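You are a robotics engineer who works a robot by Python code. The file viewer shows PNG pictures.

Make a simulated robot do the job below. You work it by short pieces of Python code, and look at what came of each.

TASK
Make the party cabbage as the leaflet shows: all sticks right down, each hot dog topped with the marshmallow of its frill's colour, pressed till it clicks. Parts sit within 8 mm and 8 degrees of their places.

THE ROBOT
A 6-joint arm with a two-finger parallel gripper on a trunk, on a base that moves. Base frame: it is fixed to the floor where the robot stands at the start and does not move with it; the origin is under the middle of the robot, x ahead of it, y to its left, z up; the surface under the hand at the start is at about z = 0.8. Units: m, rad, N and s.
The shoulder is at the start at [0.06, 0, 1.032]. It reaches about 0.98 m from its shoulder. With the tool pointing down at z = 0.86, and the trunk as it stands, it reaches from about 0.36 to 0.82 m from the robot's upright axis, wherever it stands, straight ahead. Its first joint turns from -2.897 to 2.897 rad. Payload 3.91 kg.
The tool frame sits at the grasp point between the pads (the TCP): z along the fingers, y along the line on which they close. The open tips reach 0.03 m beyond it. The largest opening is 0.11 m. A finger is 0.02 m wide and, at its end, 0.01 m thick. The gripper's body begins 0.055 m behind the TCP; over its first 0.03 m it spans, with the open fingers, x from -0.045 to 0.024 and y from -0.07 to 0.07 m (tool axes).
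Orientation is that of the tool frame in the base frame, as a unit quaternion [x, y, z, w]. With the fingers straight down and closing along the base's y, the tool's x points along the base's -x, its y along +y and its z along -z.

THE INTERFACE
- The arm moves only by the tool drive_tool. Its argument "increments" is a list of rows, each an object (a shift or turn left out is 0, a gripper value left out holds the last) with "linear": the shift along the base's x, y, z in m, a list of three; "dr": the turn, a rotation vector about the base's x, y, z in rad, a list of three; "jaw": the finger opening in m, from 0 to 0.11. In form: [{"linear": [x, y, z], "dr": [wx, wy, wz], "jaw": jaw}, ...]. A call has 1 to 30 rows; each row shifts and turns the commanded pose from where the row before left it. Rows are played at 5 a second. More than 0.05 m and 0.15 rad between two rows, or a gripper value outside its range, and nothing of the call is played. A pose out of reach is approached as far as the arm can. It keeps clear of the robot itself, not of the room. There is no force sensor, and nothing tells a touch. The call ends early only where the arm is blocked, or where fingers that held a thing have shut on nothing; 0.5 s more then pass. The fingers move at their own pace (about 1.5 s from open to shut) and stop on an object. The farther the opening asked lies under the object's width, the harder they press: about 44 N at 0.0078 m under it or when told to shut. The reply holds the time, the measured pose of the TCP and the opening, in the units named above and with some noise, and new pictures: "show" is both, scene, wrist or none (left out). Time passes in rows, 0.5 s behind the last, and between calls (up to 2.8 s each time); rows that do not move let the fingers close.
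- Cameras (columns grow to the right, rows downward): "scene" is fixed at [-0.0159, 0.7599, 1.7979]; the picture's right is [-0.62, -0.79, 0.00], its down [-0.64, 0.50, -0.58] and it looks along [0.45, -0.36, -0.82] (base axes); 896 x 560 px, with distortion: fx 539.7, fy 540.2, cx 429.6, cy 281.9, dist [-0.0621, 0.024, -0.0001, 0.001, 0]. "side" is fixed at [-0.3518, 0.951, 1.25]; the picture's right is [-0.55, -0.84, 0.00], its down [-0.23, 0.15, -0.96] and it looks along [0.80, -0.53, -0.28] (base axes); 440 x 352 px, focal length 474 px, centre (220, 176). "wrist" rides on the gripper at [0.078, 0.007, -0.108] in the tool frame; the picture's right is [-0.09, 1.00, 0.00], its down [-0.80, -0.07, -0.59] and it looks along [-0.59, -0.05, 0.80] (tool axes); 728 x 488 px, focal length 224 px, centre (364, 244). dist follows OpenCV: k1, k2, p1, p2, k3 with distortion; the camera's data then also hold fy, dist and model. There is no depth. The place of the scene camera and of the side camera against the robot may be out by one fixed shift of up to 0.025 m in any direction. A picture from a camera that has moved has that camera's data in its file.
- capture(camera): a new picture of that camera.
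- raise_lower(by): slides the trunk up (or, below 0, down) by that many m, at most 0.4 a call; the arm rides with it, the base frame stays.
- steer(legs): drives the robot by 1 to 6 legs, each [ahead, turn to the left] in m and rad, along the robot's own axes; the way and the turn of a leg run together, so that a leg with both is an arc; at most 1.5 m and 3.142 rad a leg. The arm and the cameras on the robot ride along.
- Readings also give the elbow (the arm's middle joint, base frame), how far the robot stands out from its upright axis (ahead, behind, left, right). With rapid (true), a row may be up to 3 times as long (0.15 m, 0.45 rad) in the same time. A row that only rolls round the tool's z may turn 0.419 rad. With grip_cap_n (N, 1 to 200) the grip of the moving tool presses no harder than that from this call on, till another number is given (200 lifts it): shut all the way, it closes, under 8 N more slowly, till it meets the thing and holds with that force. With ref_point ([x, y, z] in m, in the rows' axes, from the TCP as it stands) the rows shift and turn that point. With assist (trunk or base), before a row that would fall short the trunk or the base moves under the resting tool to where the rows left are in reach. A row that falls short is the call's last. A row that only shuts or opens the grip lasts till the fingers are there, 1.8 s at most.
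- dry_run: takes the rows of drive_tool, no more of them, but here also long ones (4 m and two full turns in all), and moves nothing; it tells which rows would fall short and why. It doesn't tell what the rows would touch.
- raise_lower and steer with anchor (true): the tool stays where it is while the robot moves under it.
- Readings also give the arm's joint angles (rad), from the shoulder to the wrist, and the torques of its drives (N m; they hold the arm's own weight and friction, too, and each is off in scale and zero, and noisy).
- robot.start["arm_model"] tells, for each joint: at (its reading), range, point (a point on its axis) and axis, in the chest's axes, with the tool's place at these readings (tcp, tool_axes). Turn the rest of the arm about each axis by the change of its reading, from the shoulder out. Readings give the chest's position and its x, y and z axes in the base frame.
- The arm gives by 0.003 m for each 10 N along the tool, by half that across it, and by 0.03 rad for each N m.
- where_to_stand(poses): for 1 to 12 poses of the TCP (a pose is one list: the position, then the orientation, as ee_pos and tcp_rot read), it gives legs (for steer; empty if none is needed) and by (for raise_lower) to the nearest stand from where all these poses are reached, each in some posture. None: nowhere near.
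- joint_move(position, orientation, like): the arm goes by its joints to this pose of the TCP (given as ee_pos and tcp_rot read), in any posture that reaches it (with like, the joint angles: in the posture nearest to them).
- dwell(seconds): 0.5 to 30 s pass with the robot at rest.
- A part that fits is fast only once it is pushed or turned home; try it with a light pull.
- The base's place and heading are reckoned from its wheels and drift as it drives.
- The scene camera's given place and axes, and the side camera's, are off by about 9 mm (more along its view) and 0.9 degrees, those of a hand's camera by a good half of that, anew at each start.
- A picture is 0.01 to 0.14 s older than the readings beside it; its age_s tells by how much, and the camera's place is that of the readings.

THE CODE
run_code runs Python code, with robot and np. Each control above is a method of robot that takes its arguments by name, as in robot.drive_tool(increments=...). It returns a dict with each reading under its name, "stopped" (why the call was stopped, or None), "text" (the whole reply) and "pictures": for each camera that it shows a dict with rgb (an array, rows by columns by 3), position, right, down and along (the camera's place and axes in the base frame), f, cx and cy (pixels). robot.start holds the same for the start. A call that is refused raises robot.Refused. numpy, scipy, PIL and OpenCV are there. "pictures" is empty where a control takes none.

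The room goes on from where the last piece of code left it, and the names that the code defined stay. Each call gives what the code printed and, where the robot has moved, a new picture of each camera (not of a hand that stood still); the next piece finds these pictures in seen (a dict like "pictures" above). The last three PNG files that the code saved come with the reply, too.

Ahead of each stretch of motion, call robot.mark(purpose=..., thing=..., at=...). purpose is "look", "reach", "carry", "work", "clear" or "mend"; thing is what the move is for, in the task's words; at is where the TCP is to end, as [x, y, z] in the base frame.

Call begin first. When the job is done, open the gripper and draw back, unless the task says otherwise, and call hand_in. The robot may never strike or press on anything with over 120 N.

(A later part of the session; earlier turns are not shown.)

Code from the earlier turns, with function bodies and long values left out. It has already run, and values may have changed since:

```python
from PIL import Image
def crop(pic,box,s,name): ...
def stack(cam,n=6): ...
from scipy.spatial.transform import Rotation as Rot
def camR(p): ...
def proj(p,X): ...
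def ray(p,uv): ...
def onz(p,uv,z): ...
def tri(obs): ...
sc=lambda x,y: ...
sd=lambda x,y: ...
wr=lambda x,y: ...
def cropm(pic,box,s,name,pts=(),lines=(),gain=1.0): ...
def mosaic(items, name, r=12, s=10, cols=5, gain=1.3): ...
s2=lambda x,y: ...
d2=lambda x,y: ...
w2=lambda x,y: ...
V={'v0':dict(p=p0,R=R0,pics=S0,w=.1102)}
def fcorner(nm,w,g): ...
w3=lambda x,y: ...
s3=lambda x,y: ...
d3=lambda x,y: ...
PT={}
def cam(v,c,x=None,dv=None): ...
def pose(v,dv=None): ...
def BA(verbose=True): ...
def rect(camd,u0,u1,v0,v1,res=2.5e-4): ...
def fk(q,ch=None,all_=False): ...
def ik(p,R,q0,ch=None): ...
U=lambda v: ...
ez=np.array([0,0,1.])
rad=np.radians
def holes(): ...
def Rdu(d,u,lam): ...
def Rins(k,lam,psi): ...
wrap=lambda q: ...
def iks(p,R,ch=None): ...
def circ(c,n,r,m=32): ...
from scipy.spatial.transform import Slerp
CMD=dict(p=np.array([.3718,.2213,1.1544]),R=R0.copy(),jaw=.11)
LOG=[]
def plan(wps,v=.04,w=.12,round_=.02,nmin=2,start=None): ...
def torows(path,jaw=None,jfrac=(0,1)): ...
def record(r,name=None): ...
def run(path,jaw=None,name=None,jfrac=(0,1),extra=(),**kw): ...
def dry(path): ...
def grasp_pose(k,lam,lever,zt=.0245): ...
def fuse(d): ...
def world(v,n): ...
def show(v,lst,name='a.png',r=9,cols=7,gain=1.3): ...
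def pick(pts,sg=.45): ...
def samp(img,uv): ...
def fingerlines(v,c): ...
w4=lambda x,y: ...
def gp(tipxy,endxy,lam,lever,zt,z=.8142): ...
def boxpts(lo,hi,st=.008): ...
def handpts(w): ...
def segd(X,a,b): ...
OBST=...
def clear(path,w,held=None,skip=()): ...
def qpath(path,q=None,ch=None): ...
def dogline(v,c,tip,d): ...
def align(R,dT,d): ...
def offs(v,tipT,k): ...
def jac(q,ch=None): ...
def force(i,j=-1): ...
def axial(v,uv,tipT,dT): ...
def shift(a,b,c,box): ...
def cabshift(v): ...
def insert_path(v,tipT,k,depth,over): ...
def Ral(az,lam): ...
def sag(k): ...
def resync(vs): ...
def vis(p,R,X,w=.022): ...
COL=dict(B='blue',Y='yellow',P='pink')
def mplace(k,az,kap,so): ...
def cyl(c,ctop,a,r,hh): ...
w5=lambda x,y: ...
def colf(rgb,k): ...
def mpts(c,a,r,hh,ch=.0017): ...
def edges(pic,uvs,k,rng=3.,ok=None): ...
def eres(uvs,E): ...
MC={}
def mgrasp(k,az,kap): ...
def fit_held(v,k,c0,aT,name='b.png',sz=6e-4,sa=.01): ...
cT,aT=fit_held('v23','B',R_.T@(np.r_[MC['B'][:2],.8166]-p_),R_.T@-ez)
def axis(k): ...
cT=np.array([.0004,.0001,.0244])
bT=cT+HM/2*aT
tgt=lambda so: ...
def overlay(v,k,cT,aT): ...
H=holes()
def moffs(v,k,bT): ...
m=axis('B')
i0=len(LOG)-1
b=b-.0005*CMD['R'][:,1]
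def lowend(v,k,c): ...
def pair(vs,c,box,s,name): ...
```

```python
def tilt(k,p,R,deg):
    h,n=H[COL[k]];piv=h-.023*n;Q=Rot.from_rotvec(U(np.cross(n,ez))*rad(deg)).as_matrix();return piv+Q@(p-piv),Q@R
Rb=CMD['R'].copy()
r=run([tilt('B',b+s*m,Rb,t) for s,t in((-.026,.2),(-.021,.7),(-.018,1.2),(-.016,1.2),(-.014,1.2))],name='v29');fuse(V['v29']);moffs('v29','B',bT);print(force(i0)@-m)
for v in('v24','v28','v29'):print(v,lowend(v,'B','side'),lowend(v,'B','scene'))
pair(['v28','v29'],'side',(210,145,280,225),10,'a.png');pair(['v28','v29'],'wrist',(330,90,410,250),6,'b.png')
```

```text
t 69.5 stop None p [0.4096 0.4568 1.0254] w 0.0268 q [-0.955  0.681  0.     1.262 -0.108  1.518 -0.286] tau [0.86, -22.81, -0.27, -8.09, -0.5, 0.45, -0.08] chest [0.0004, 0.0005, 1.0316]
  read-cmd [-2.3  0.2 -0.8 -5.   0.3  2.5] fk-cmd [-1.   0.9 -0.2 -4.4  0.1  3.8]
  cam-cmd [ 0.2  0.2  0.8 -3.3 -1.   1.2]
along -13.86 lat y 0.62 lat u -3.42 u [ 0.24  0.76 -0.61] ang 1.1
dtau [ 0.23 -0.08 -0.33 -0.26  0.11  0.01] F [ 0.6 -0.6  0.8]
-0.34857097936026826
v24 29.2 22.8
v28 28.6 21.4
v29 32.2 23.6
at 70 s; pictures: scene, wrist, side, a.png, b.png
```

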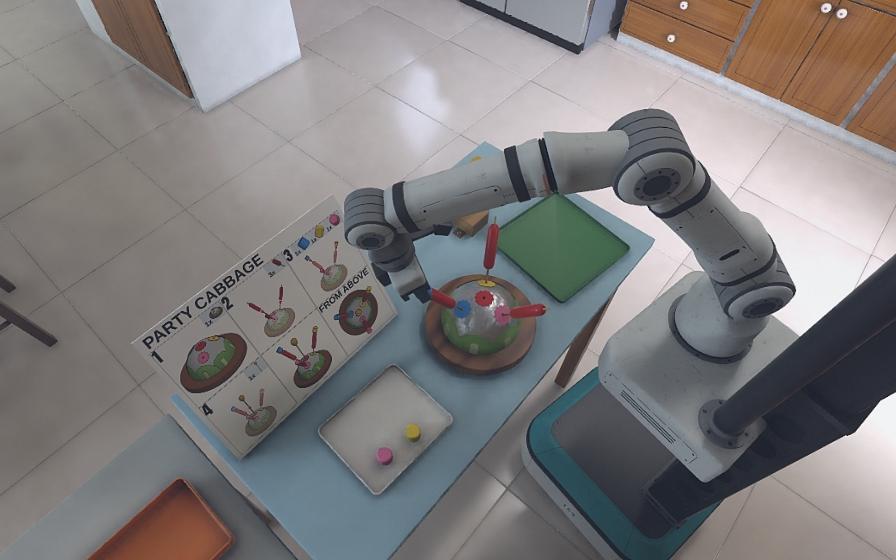

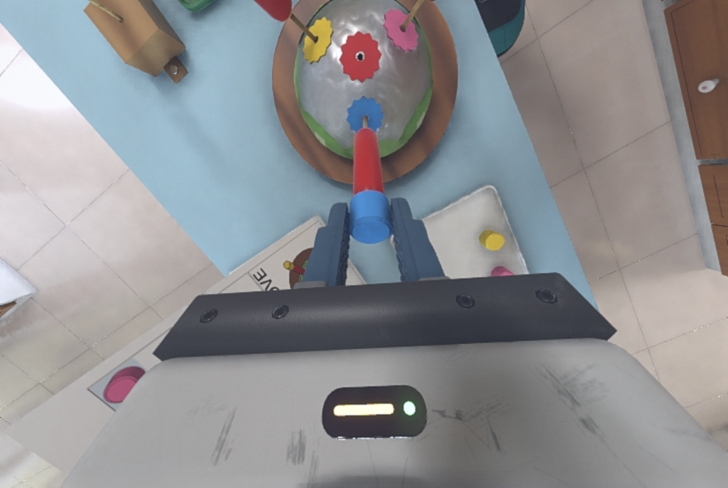

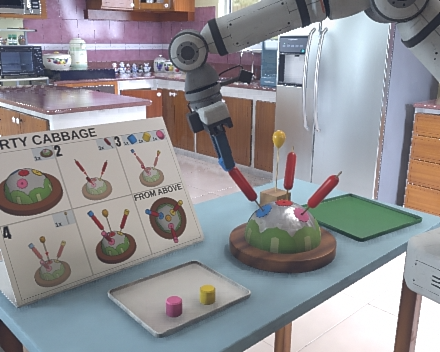

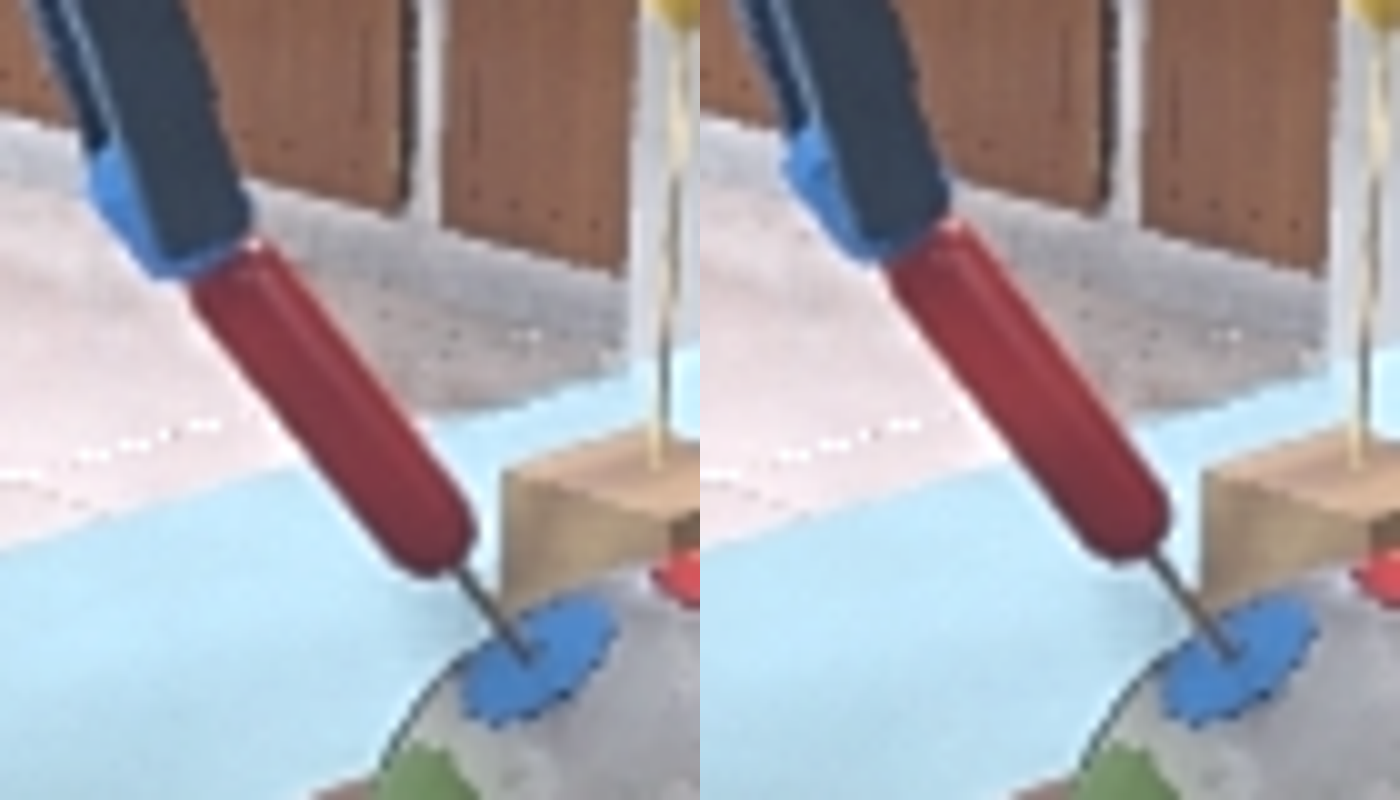

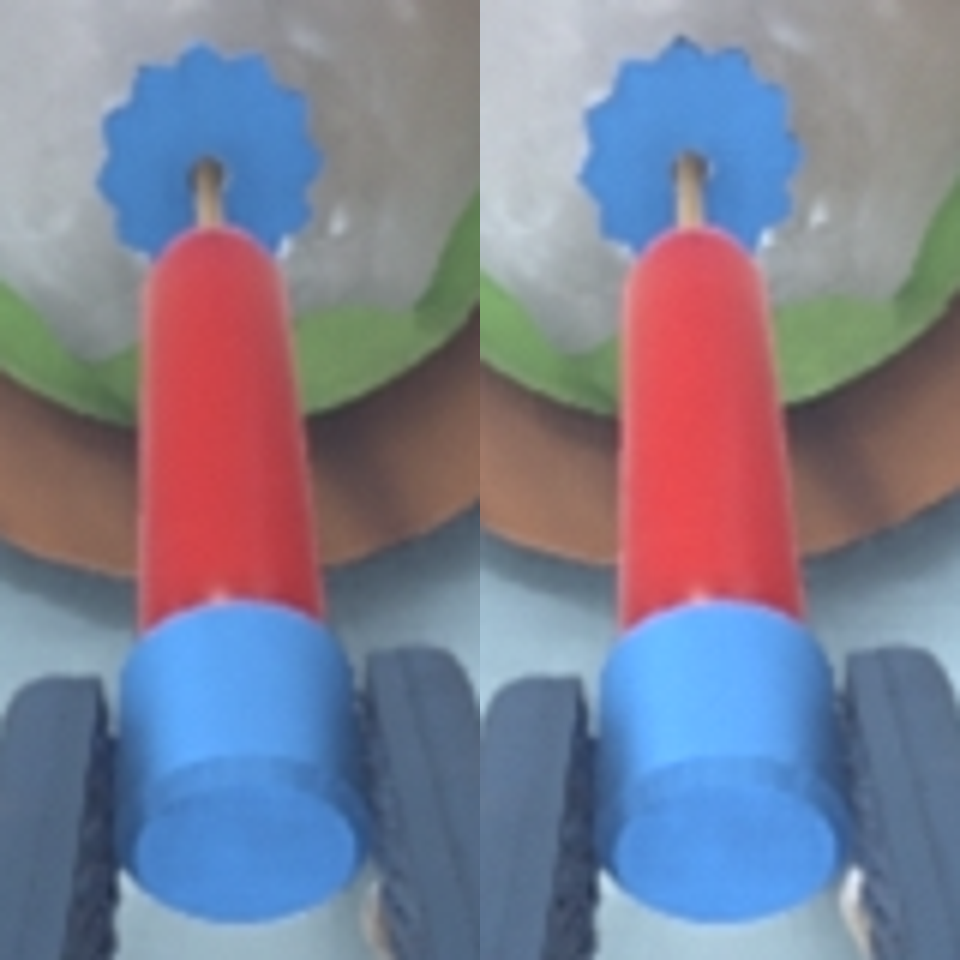

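```python
robot.mark(purpose='work',thing='hot dog',at=tilt('B',b-.018*m,Rb,.6)[0].tolist())
r=run([tilt('B',b+s*m,Rb,t) for s,t in((-.0165,1.),(-.0185,.6))],extra=[dict(),dict(jaw=.046)],name='v30');fuse(V['v30']);print(lowend('v30','B','side'))
OBST['topB']=(PT['sB']-.008*m,PT['sB'],.016)
ZT=.0225;pgm,Rgm=mgrasp('P',215,0)
wp=[(CMD['p']+.035*m,CMD['R']),(np.array([.35,.58,.99]),Ral(235,10)),(pgm+[0,0,.06],Rgm),(pgm+[0,0,.012],Rgm)]
pa=plan(wp,v=.035,round_=.018);pa=pa[:-1]+[(pgm+[0,0,z_],Rgm) for z_ in(.01,.004,0)]
clear(pa,.046,skip=('bal','bstick','block'));qpath(pa);print(len(pa))
robot.mark(purpose='reach',thing='pink marshmallow',at=pgm.tolist())
r=run(pa,extra=[dict(jaw=0.)],name='v31');fuse(V['v31'])
p_,R_=pose('v31');cT,aT=fit_held('v31','P',R_.T@(np.r_[MC['P'][:2],.8168]-p_),R_.T@-ez,sz=2e-4)
```

```text
t 71.0 stop None p [0.4107 0.4566 1.0215] w 0.0456 q [-0.953  0.688  0.     1.265 -0.11   1.517 -0.283] tau [-0.25, -23.65, -0.11, -7.16, -0.25, 0.3, 0.01] chest [0.0005, 0.0005, 1.0316]
  read-cmd [-0.9  1.  -0.  -1.5  2.2  0.4] fk-cmd [ 0.3  0.4 -0.5 -3.1 -0.3 -0.2]
  cam-cmd [-0.1  2.1 -0.7 -1.1  0.5 -0.8]
29.0
{'cab': (0.136, 0), 'dogB': (0.025, 0), 'tipB': (0.021, 0), 'dogP': (0.167, 0), 'tipP': (0.176, 0), 'dogY': (0.167, 0), 'tipY': (0.176, 0), 'mY': (0.019, 14), 'mP': (0.009, 14), 'topB': (0.007, 0), 'leaf': (0.119, 0), 'table': (0.006, 14)}
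qend [-1.27  0.98  0.    1.2  -0.    0.96  0.65] margin [1.6  1.08 1.04 2.76 0.42 2.35] min|q6| 0.96 maxstep 0.12
15
t 75.0 stop None p [0.2629 0.6497 0.8376] w 0.0253 q [-1.267  0.984  0.     1.189 -0.002  0.976  0.654] tau [0.4, -25.99, 0.12, -7.46, -0.09, 0.04, -0.01] chest [0.0004, 0.0005, 1.0316]
  read-cmd [-1.5  3.3 -1.5 -8.8  1.4  0.4] fk-cmd [-0.6  1.6 -0.6 -7.5  0.7  3.1]
  cam-cmd [-1.7  1.1  0.8 -6.1  0.1  1.4]
held [-0.0008  0.0001  0.0216  0.0006  0.0307] prior [ 0.     -0.0022  0.0218] res 0.3670842132553265 27
at 75 s; pictures: scene, wrist, side, b.png
```

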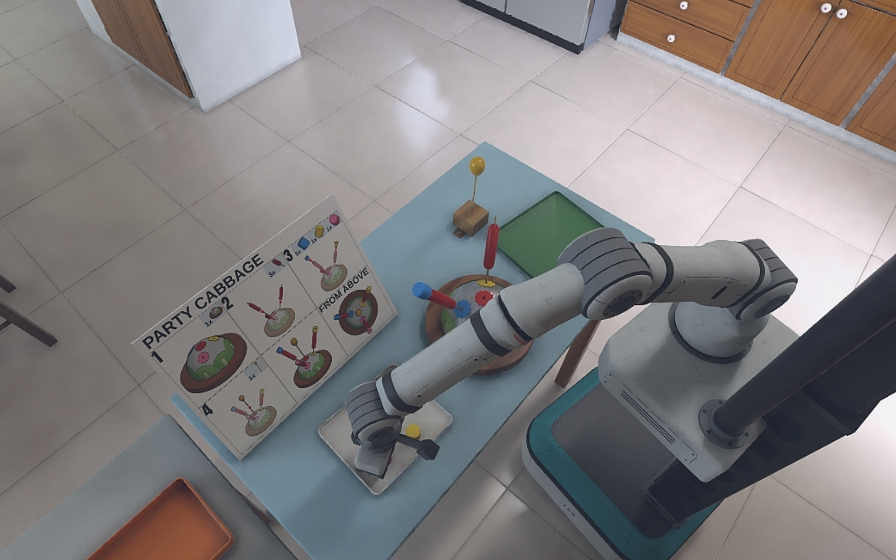

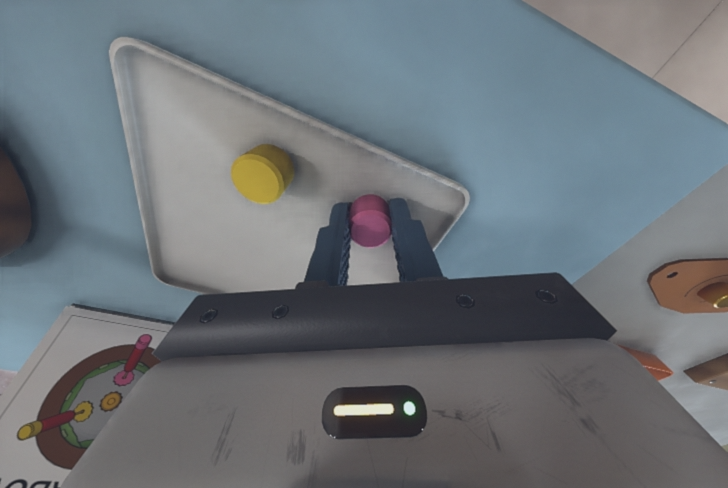

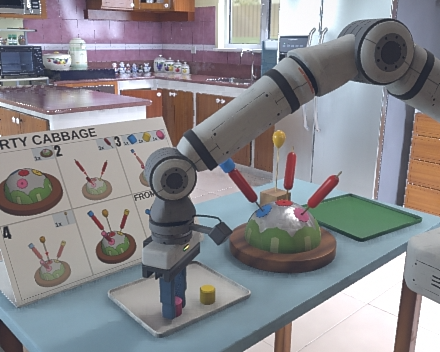

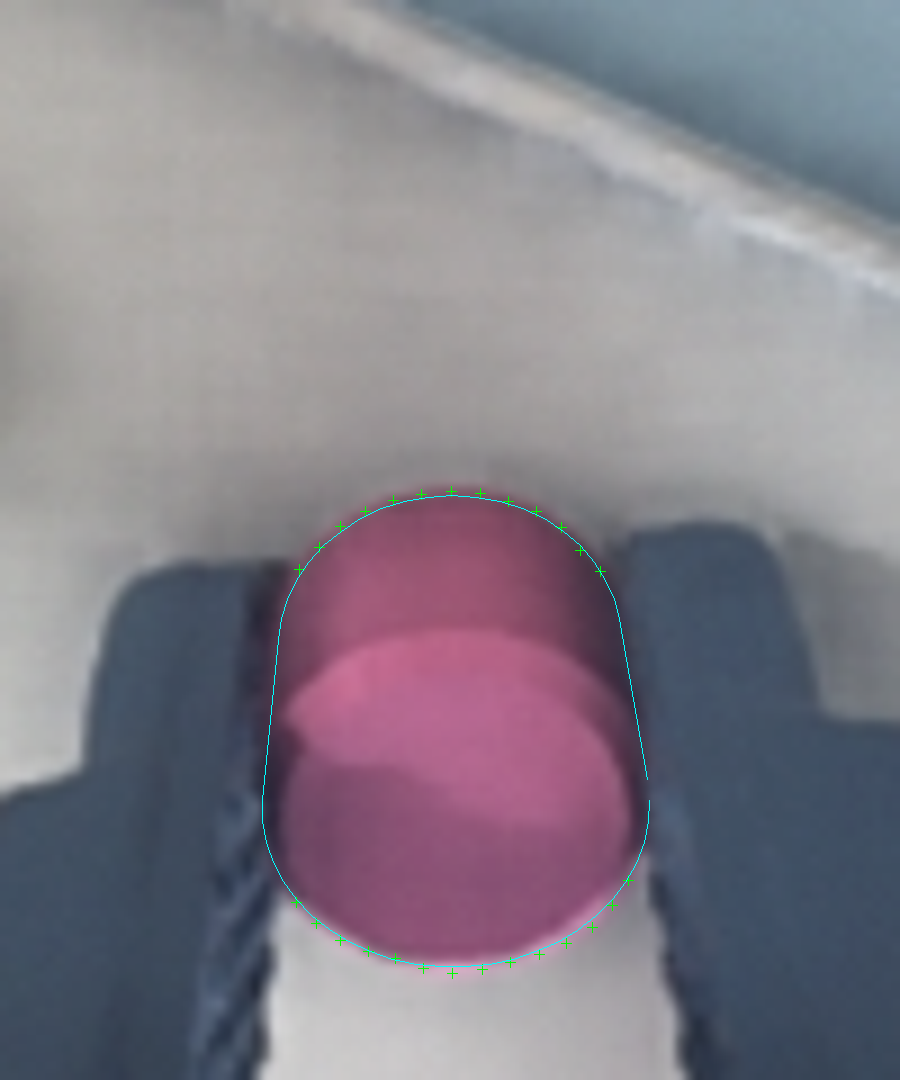

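```python
HM=.026
cT,aT=fit_held('v31','P',R_.T@(np.r_[MC['P'][:2],.8168]-p_),U((R_.T@-ez)*[1,0,1]),sz=1e-4,sa=.001,name='c.png');bT=cT+.0125*aT
OBST.pop('mP');heldm=mpts(cT,aT,.013,HM)[::4]
m=axis('P');Ri=align(Ral(215,0),aT,-m); tgt=lambda so:(PT['sP']+so*m-Ri@bT,Ri)
sl=Slerp([0,1],Rot.from_matrix([CMD['R'],Ri]))
wp=[(CMD['p']+[0,0,.06],CMD['R']),(np.array([.215,.43,1.04]),sl(.65).as_matrix()),(tgt(.056)[0]+[0,.015,0],Ri),tgt(.04)]
pa=plan(wp,v=.035,w=.12,round_=.018);clear(pa,.028,heldm,skip=('bal','bstick','block'));L=qpath(pa);print(len(pa));L2=qpath([tgt(.0),tgt(-.03)],L[-1])
assert max(L[:,3].max(),L2[:,3].max())<2.55
robot.mark(purpose='carry',thing='pink marshmallow',at=tgt(-.017)[0].tolist())
r=run(pa,name='v32');fuse(V['v32'])
overlay('v32','P',cT,aT);show('v32',[('wrist',['sP','red','yellow','blue','sY'])],r=14,cols=6,gain=1.2)
```

```text
held [-0.0009  0.0001  0.0218  0.0004  0.0001] prior [ 0.     -0.0022  0.0218] res 0.24231690828626284 25
{'cab': (0.157, 8), 'dogB': (0.123, 5), 'tipB': (0.12, 5), 'dogP': (0.059, 15), 'tipP': (0.04, 15), 'dogY': (0.208, 15), 'tipY': (0.217, 15), 'mY': (0.027, 0), 'topB': (0.106, 5), 'leaf': (0.154, 0), 'table': (0.013, 0)}
qend [-1.5  -0.21  0.    2.47 -0.85  0.87  1.45] margin [1.35 1.1  0.09 2.01 0.98 1.55] min|q6| 0.81 maxstep 0.14
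16
qend [-1.35 -0.06  0.    2.52 -1.07  0.67  1.61] margin [1.45 1.34 0.05 1.8  1.25 1.4 ] min|q6| 0.67 maxstep 0.11
t 78.6 stop None p [0.1967 0.2872 1.0626] w 0.0253 q [-1.501 -0.213  0.     2.471 -0.843  0.876  1.445] tau [-0.45, -4.48, -0.06, -7.02, -0.49, 0.28, -0.01] chest [0.0004, 0.0004, 1.0316]
  read-cmd [-2.3 -1.4  1.5 -3.4  2.5  1.4] fk-cmd [-0.6  0.1 -0.1 -4.5  3.9  1.4]
  cam-cmd [-1.7 -0.   0.7 -2.9  2.9  0.4]
at 79 s; pictures: scene, wrist, side, c.png, b.png, a.png
```

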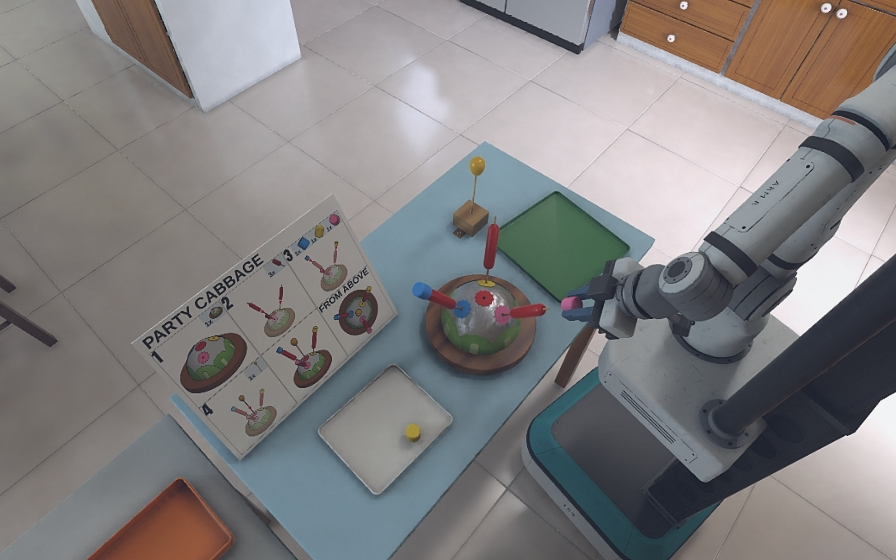

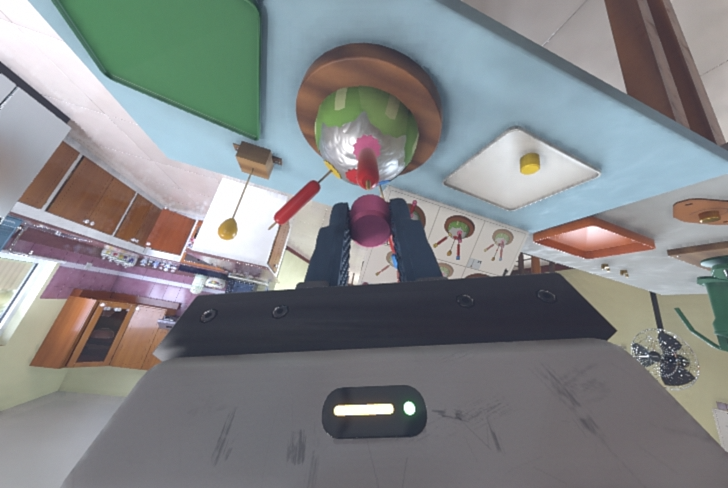

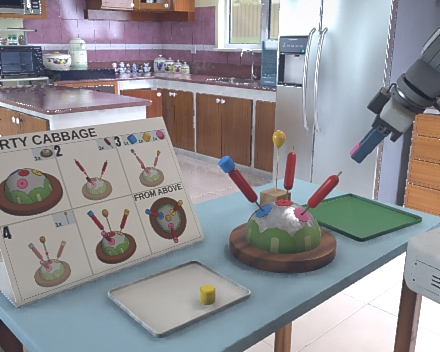

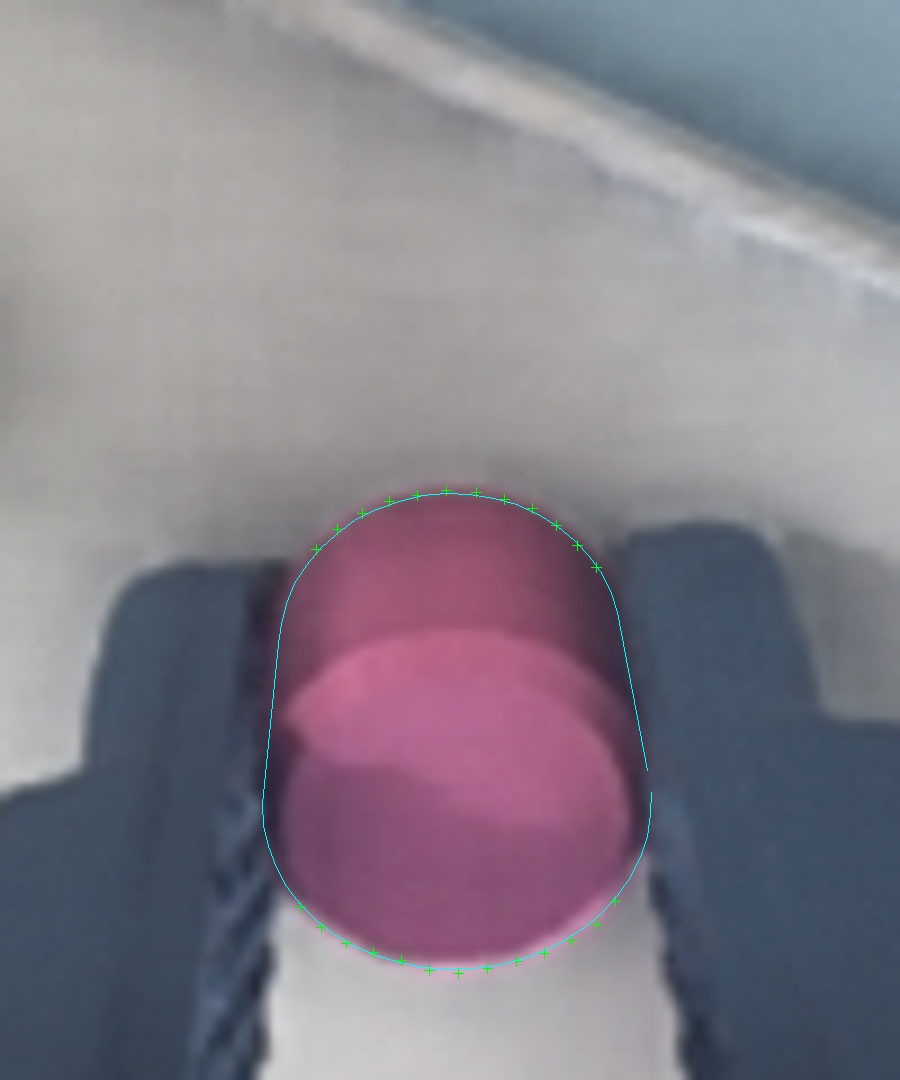

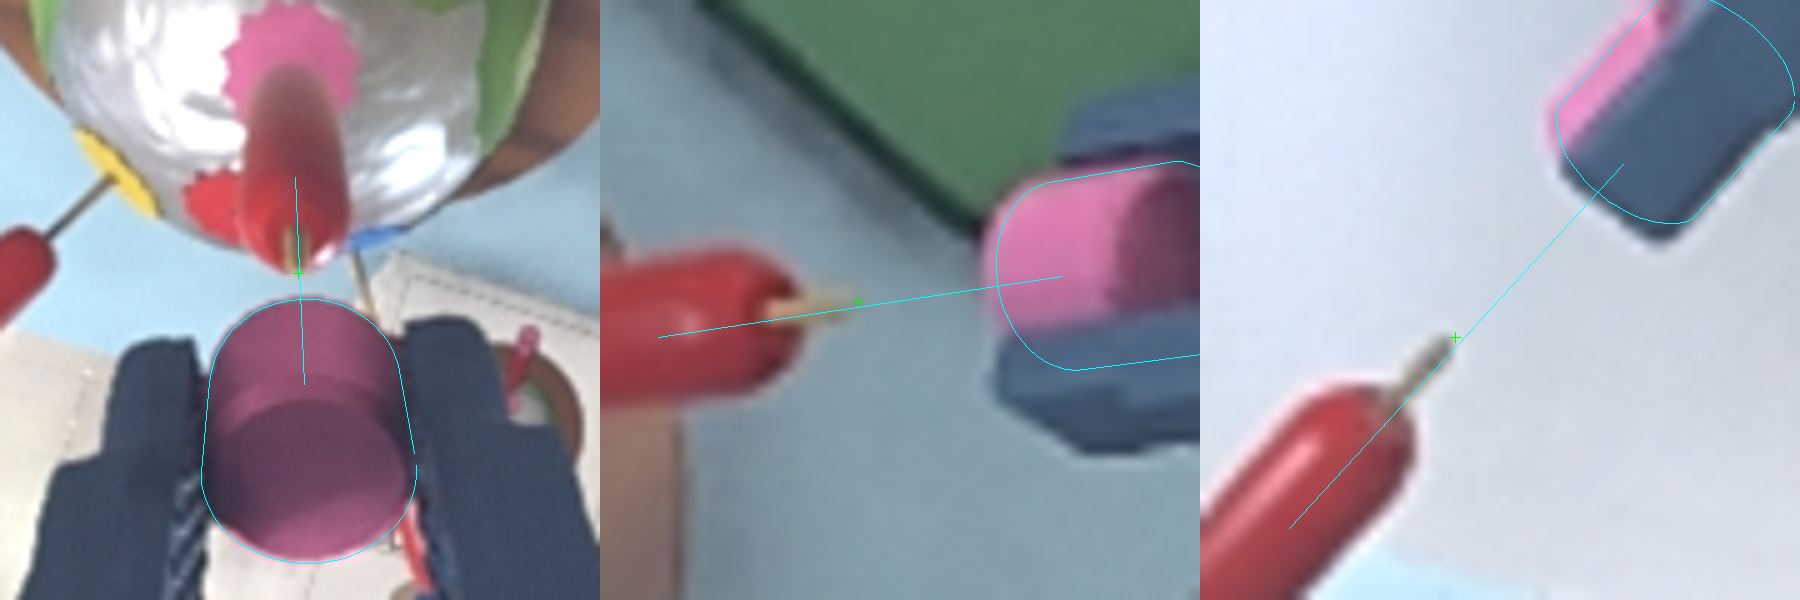

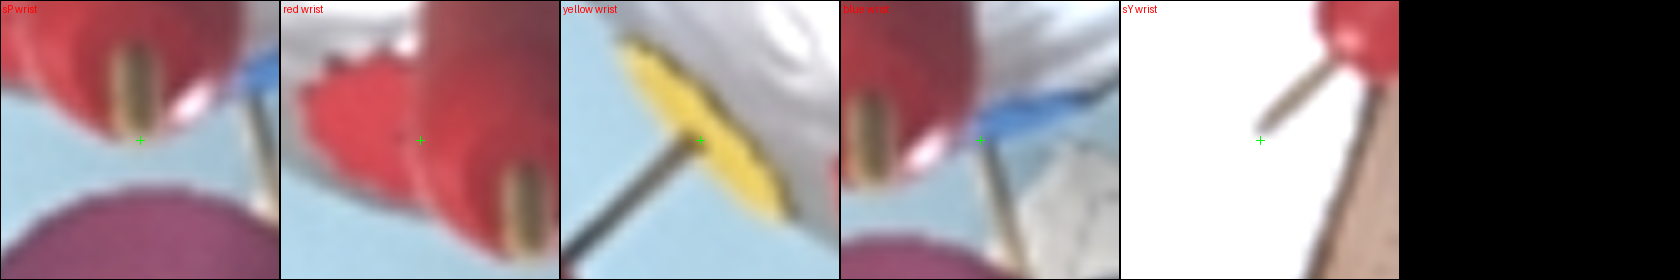

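```python
pick([(138,139,.4),(698,139,.4),(1256,136,.5)]);BA(False);H=holes()
e,a=moffs('v32','P',bT);m=axis('P');assert np.linalg.norm(e)<.002
b=CMD['p']-.6*e-(a-.0005)*m;i0=len(LOG)-1;Rb=CMD['R'].copy()
robot.mark(purpose='work',thing='pink marshmallow',at=(b-.018*m).tolist())
r=run([(b+s*m,Rb) for s in(.034,.023,.012,.005,.001,-.002,-.005,-.008)],name='v33');fuse(V['v33']);e,a=moffs('v33','P',bT);F=force(i0)@-m;print(F)
if F<6 and a<-.006:
    i0=len(LOG)-1
    r=run([(b+s*m,Rb) for s in(-.012,-.017,-.021,-.024,-.0265)],name='v34');fuse(V['v34']);moffs('v34','P',bT);print(force(i0)@-m);cabshift('v34');print(shift('v33','v34','wrist',(352,205,390,250)))
    overlay('v34','P',cT,aT)
else: overlay('v33','P',cT,aT)
```

```text
along 41.34 lat y 0.41 lat u -0.82 u [0.63 0.53 0.56] ang 0.26
t 80.5 stop None p [0.2276 0.2955 1.0223] w 0.0253 q [-1.395 -0.105  0.     2.506 -0.979  0.728  1.536] tau [0.09, -6.64, 0.05, -6.33, -0.53, 0.2, 0.06] chest [0.0004, 0.0006, 1.0316]
  read-cmd [-0.7  0.2 -0.3 -7.6  3.2  0. ] fk-cmd [-0.4  0.7 -0.9 -4.9  4.1  0.8]
  cam-cmd [-1.2  0.9 -0.7 -5.5  2.6  1.4]
along -9.03 lat y 0.79 lat u -0.17 u [0.63 0.53 0.56] ang 0.34
dtau [ 0.54 -2.16  0.69 -0.04 -0.08  0.07] F [-0.3 -0.5  0.6]
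-0.7806655848982773
t 81.7 stop None p [0.2327 0.2972 1.0156] w 0.0253 q [-1.375 -0.075  0.     2.508 -1.021  0.703  1.571] tau [4.25, -0.85, 0.03, -2.83, -0.52, -0.13, 0.03] chest [-0.003, -0.0008, 1.0333]
  read-cmd [-6.5 -0.6  7.7 -4.1 -4.8 -2.8] fk-cmd [-7.9 -0.6  7.2 -4.8  0.2 -1.9]
  cam-cmd [-6.6 -1.3  7.9 -1.6 -2.3 -2.7]
along -17.01 lat y 0.88 lat u -0.24 u [0.63 0.53 0.56] ang 0.28
dtau [ 4.16  5.79  3.5   0.01 -0.33 -0.03] F [ 14.9   4.6 -20.7]
25.871049102618993
cab shift px (array([ 0.13, -0.13], dtype=float32), 0.976) (array([ 0.09, -0.07], dtype=float32), 0.981)
(array([-0.08,  0.  ], dtype=float32), 0.997)
at 82 s; pictures: scene, wrist, side, b.png
```

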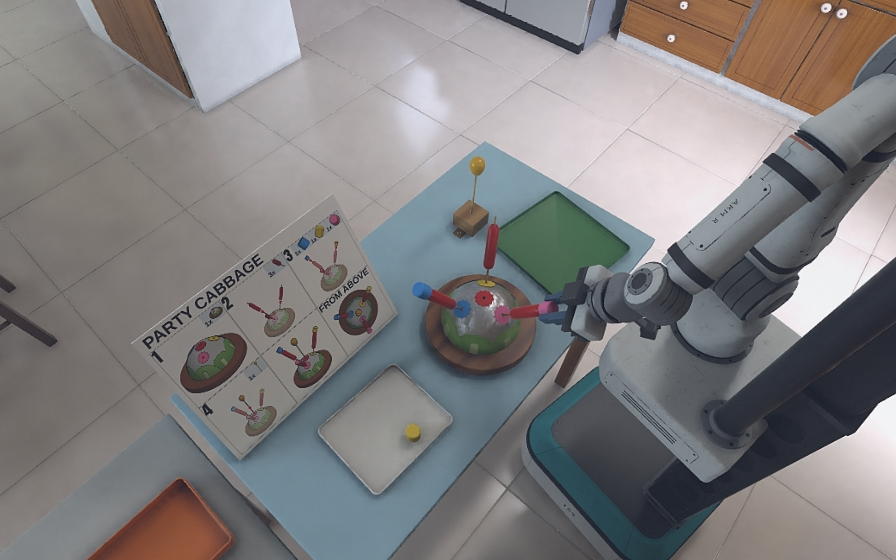

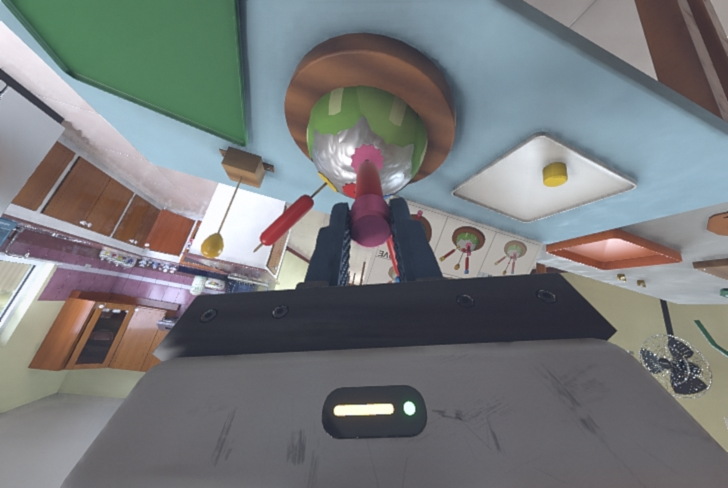

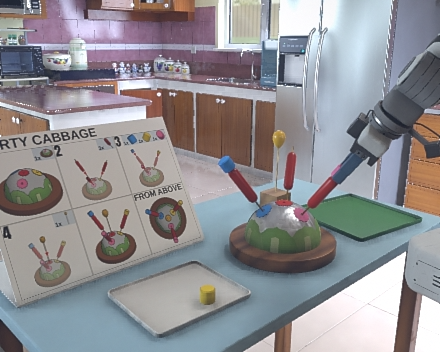

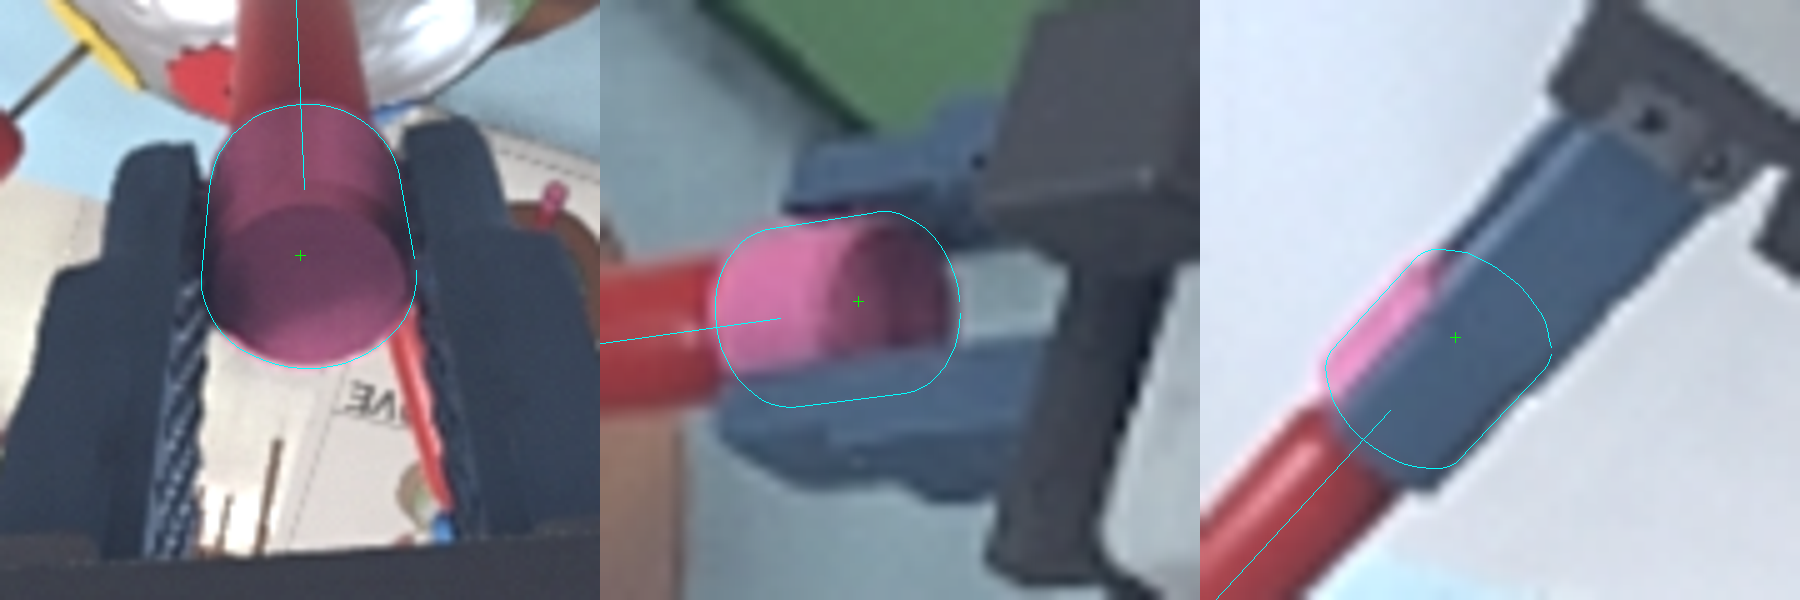

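```python
r=run([tilt('P',b+s*m,Rb,t) for s,t in((-.023,.2),(-.019,.7),(-.016,1.2),(-.014,1.2),(-.012,1.2))],name='v35');fuse(V['v35']);moffs('v35','P',bT);print(force(i0)@-m)
for v in('v32','v34','v35'):print(v,lowend(v,'P','side'),lowend(v,'P','scene'))
pair(['v34','v35'],'side',(290,155,360,230),10,'a.png');pair(['v34','v35'],'scene',(490,290,570,330),9,'b.png')
```

```text
t 83.0 stop None p [0.2329 0.2974 1.0212] w 0.0253 q [-1.367 -0.098  0.     2.494 -0.962  0.712  1.501] tau [0.0, -7.24, -0.38, -6.64, -0.56, 0.06, 0.01] chest [-0.0004, -0.0002, 1.0324]
  read-cmd [-0.7  0.9 -0.5 -2.6 -1.6 -2.5] fk-cmd [-0.4  0.4  0.6 -2.8 -2.6 -2.6]
  cam-cmd [-0.7  0.1 -0.6 -1.  -0.7 -4.2]
along -12.67 lat y -0.87 lat u 3.21 u [0.64 0.53 0.56] ang 1.14
dtau [-0.09 -0.6  -0.31 -0.03 -0.14 -0.05] F [-0.5  0.5  0.7]
-0.8367364347343327
v32 27.0 22.6
v34 26.6 22.4
v35 30.2 24.8
at 83 s; pictures: scene, wrist, side, a.png, b.png
```

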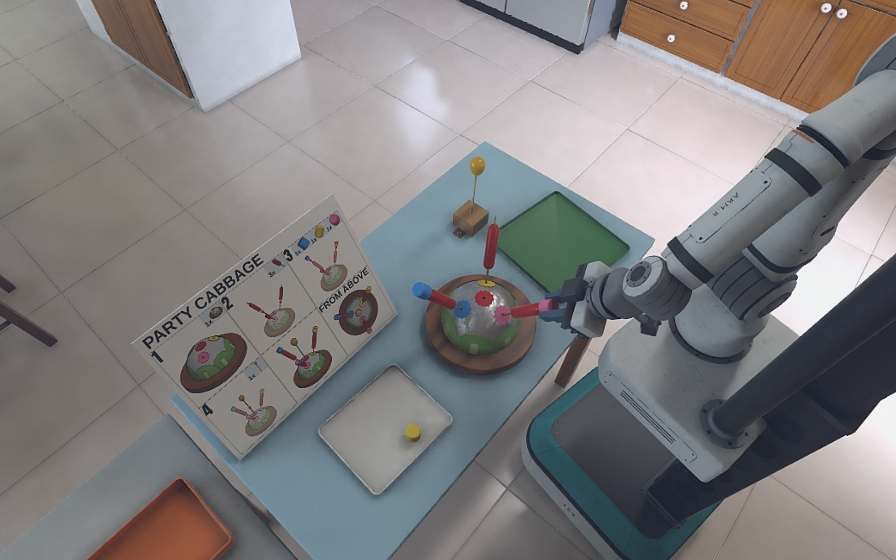

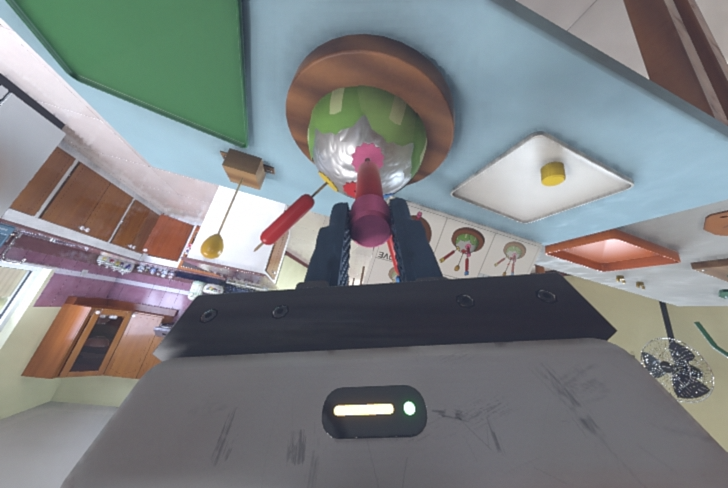

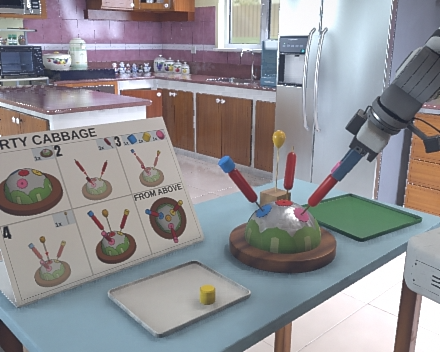

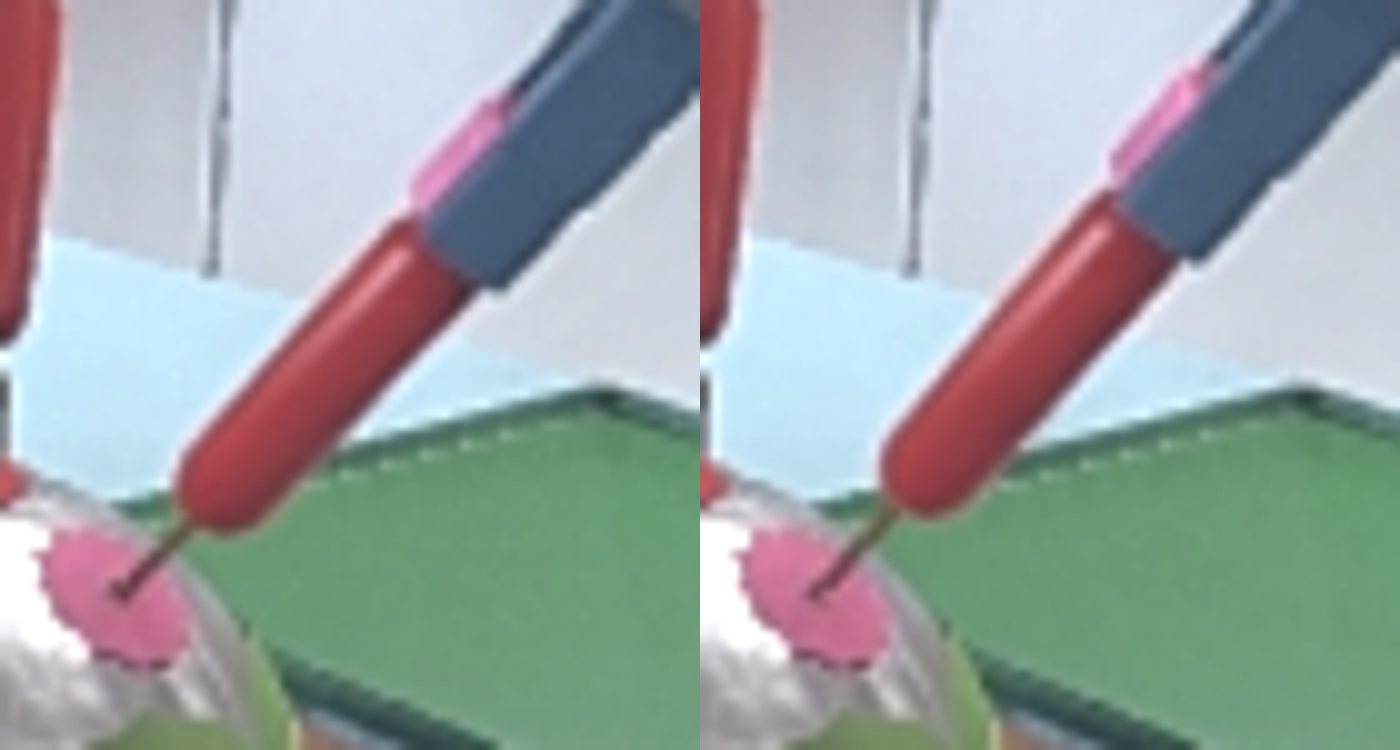

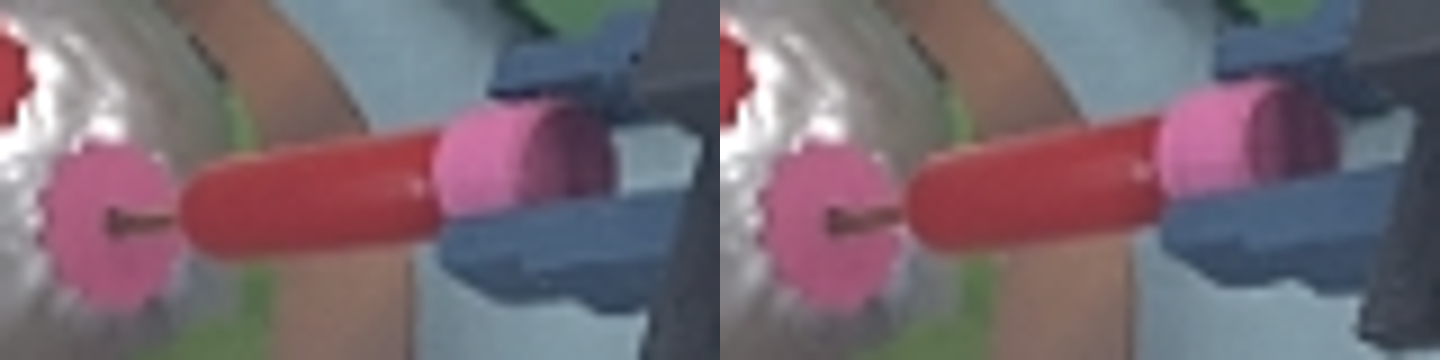

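```python
robot.mark(purpose='work',thing='hot dog',at=tilt('P',b-.017*m,Rb,.6)[0].tolist())
r=run([tilt('P',b+s*m,Rb,t) for s,t in((-.015,1.),(-.0172,.6))],extra=[dict(),dict(jaw=.046)],name='v36');fuse(V['v36']);print(lowend('v36','P','side'))
OBST['topP']=(PT['sP']-.008*m,PT['sP'],.016)
ZT=.0235;pgm,Rgm=mgrasp('Y',175,12)
sl=Slerp([0,1],Rot.from_matrix([CMD['R'],Rgm]))
wp=[(CMD['p']+.04*m,CMD['R']),(np.array([.215,.43,1.02]),sl(.45).as_matrix()),(pgm+[0,0,.06],Rgm),(pgm+[0,0,.012],Rgm)]
pa=plan(wp,v=.035,round_=.014);pa=pa[:-1]+[(pgm+[0,0,z_],Rgm) for z_ in(.01,.004,0)]
clear(plan(wp,v=.008,w=.12*8/35,round_=.014),.046,skip=('bal','bstick','block'));L=qpath(pa);print(len(pa));clear(pa[-1:],.046)
```

```text
t 84.3 stop None p [0.2342 0.2977 1.0161] w 0.0462 q [-1.368 -0.082  0.     2.503 -0.993  0.703  1.539] tau [0.29, -7.03, -0.04, -6.61, -0.41, 0.23, -0.08] chest [-0.0004, -0.0001, 1.0324]
  read-cmd [-1.   0.8 -0.3 -6.2  1.3 -4.9] fk-cmd [-1.1  0.1 -0.4 -5.8  1.5 -4.3]
  cam-cmd [-1.   1.2 -0.7 -3.7  1.3 -3. ]
26.4
{'cab': (0.128, 0), 'dogB': (0.12, 43), 'tipB': (0.128, 43), 'dogP': (0.018, 0), 'tipP': (0.014, 10), 'dogY': (0.155, 0), 'tipY': (0.164, 0), 'mY': (0.009, 54), 'topB': (0.115, 42), 'topP': (-0.0, 10), 'leaf': (0.178, 55), 'table': (0.017, 55)}
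qend [-1.3   0.82  0.    1.54 -0.3   0.76  1.61] margin [1.42 1.24 0.06 1.9  1.15 1.4 ] min|q6| 0.72 maxstep 0.1
17
{'cab': (0.129, 0), 'bal': (0.453, 0), 'bstick': (0.462, 0), 'block': (0.426, 0), 'dogB': (0.136, 0), 'tipB': (0.145, 0), 'dogP': (0.184, 0), 'tipP': (0.19, 0), 'dogY': (0.254, 0), 'tipY': (0.239, 0), 'mY': (0.009, 0), 'topB': (0.135, 0), 'topP': (0.2, 0), 'leaf': (0.176, 0), 'table': (0.005, 0)}
at 84 s; pictures: scene, wrist, side
```

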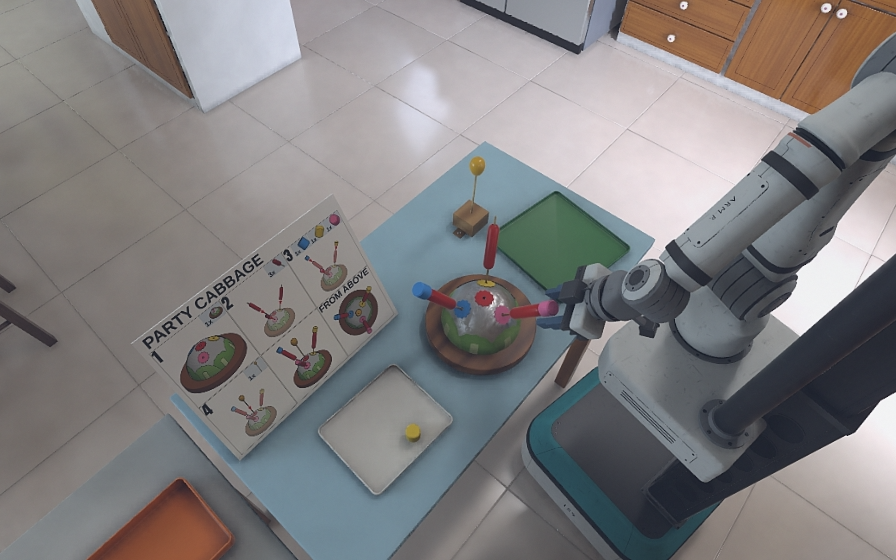

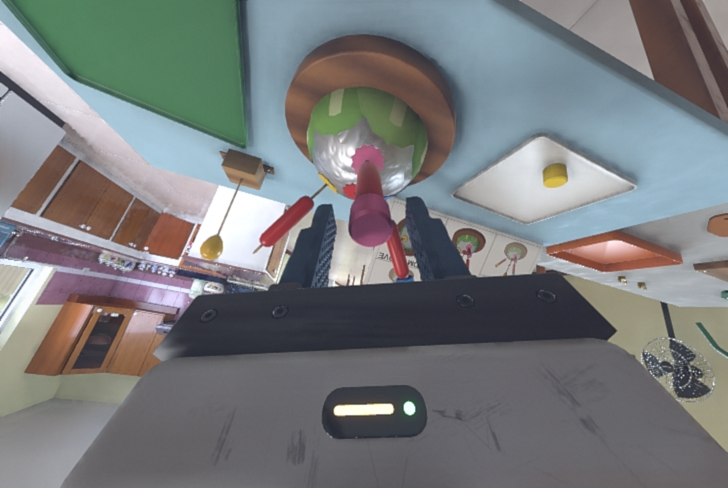

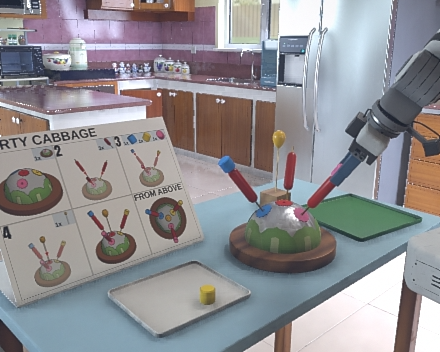

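```python
wp=[(CMD['p']+.06*m,CMD['R']),(np.array([.205,.43,1.04]),sl(.45).as_matrix()),(pgm+[0,0,.06],Rgm),(pgm+[0,0,.012],Rgm)]
pa=plan(wp,v=.035,round_=.014);pa=pa[:-1]+[(pgm+[0,0,z_],Rgm) for z_ in(.01,.004,0)]
clear(plan(wp,v=.008,w=.12*8/35,round_=.014),.046,skip=('bal','bstick','block'))
robot.mark(purpose='reach',thing='yellow marshmallow',at=pgm.tolist())
r=run(pa,extra=[dict(jaw=0.)],name='v37');fuse(V['v37'])
p_,R_=pose('v37');cT,aT=fit_held('v37','Y',R_.T@(np.r_[MC['Y'][:2],.8168]-p_),U((R_.T@-ez)*[1,0,1]),sz=1e-4,sa=.001);bT=cT+.0125*aT
```

```text
{'cab': (0.128, 0), 'dogB': (0.122, 49), 'tipB': (0.13, 48), 'dogP': (0.018, 0), 'tipP': (0.02, 2), 'dogY': (0.155, 0), 'tipY': (0.164, 0), 'mY': (0.009, 59), 'topB': (0.117, 49), 'topP': (0.006, 0), 'leaf': (0.178, 60), 'table': (0.017, 60)}
t 88.9 stop None p [0.2628 0.5816 0.8381] w 0.0252 q [-1.302  0.829  0.     1.529 -0.295  0.775  1.602] tau [0.48, -24.17, 0.24, -5.96, -0.23, -0.09, -0.07] chest [-0.0004, 0.0, 1.0324]
  read-cmd [ 0.3  0.7 -1.5 -6.8  3.2  0.1] fk-cmd [ 0.6  0.4 -0.5 -6.4  3.1 -3. ]
  cam-cmd [ 0.4  1.  -1.  -4.9  1.4 -1. ]
held [-0.0002  0.      0.0224  0.0005 -0.    ] prior [ 0.0001 -0.0005  0.0223] res 0.06907595697185798 26
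at 89 s; pictures: scene, wrist, side, b.png
```

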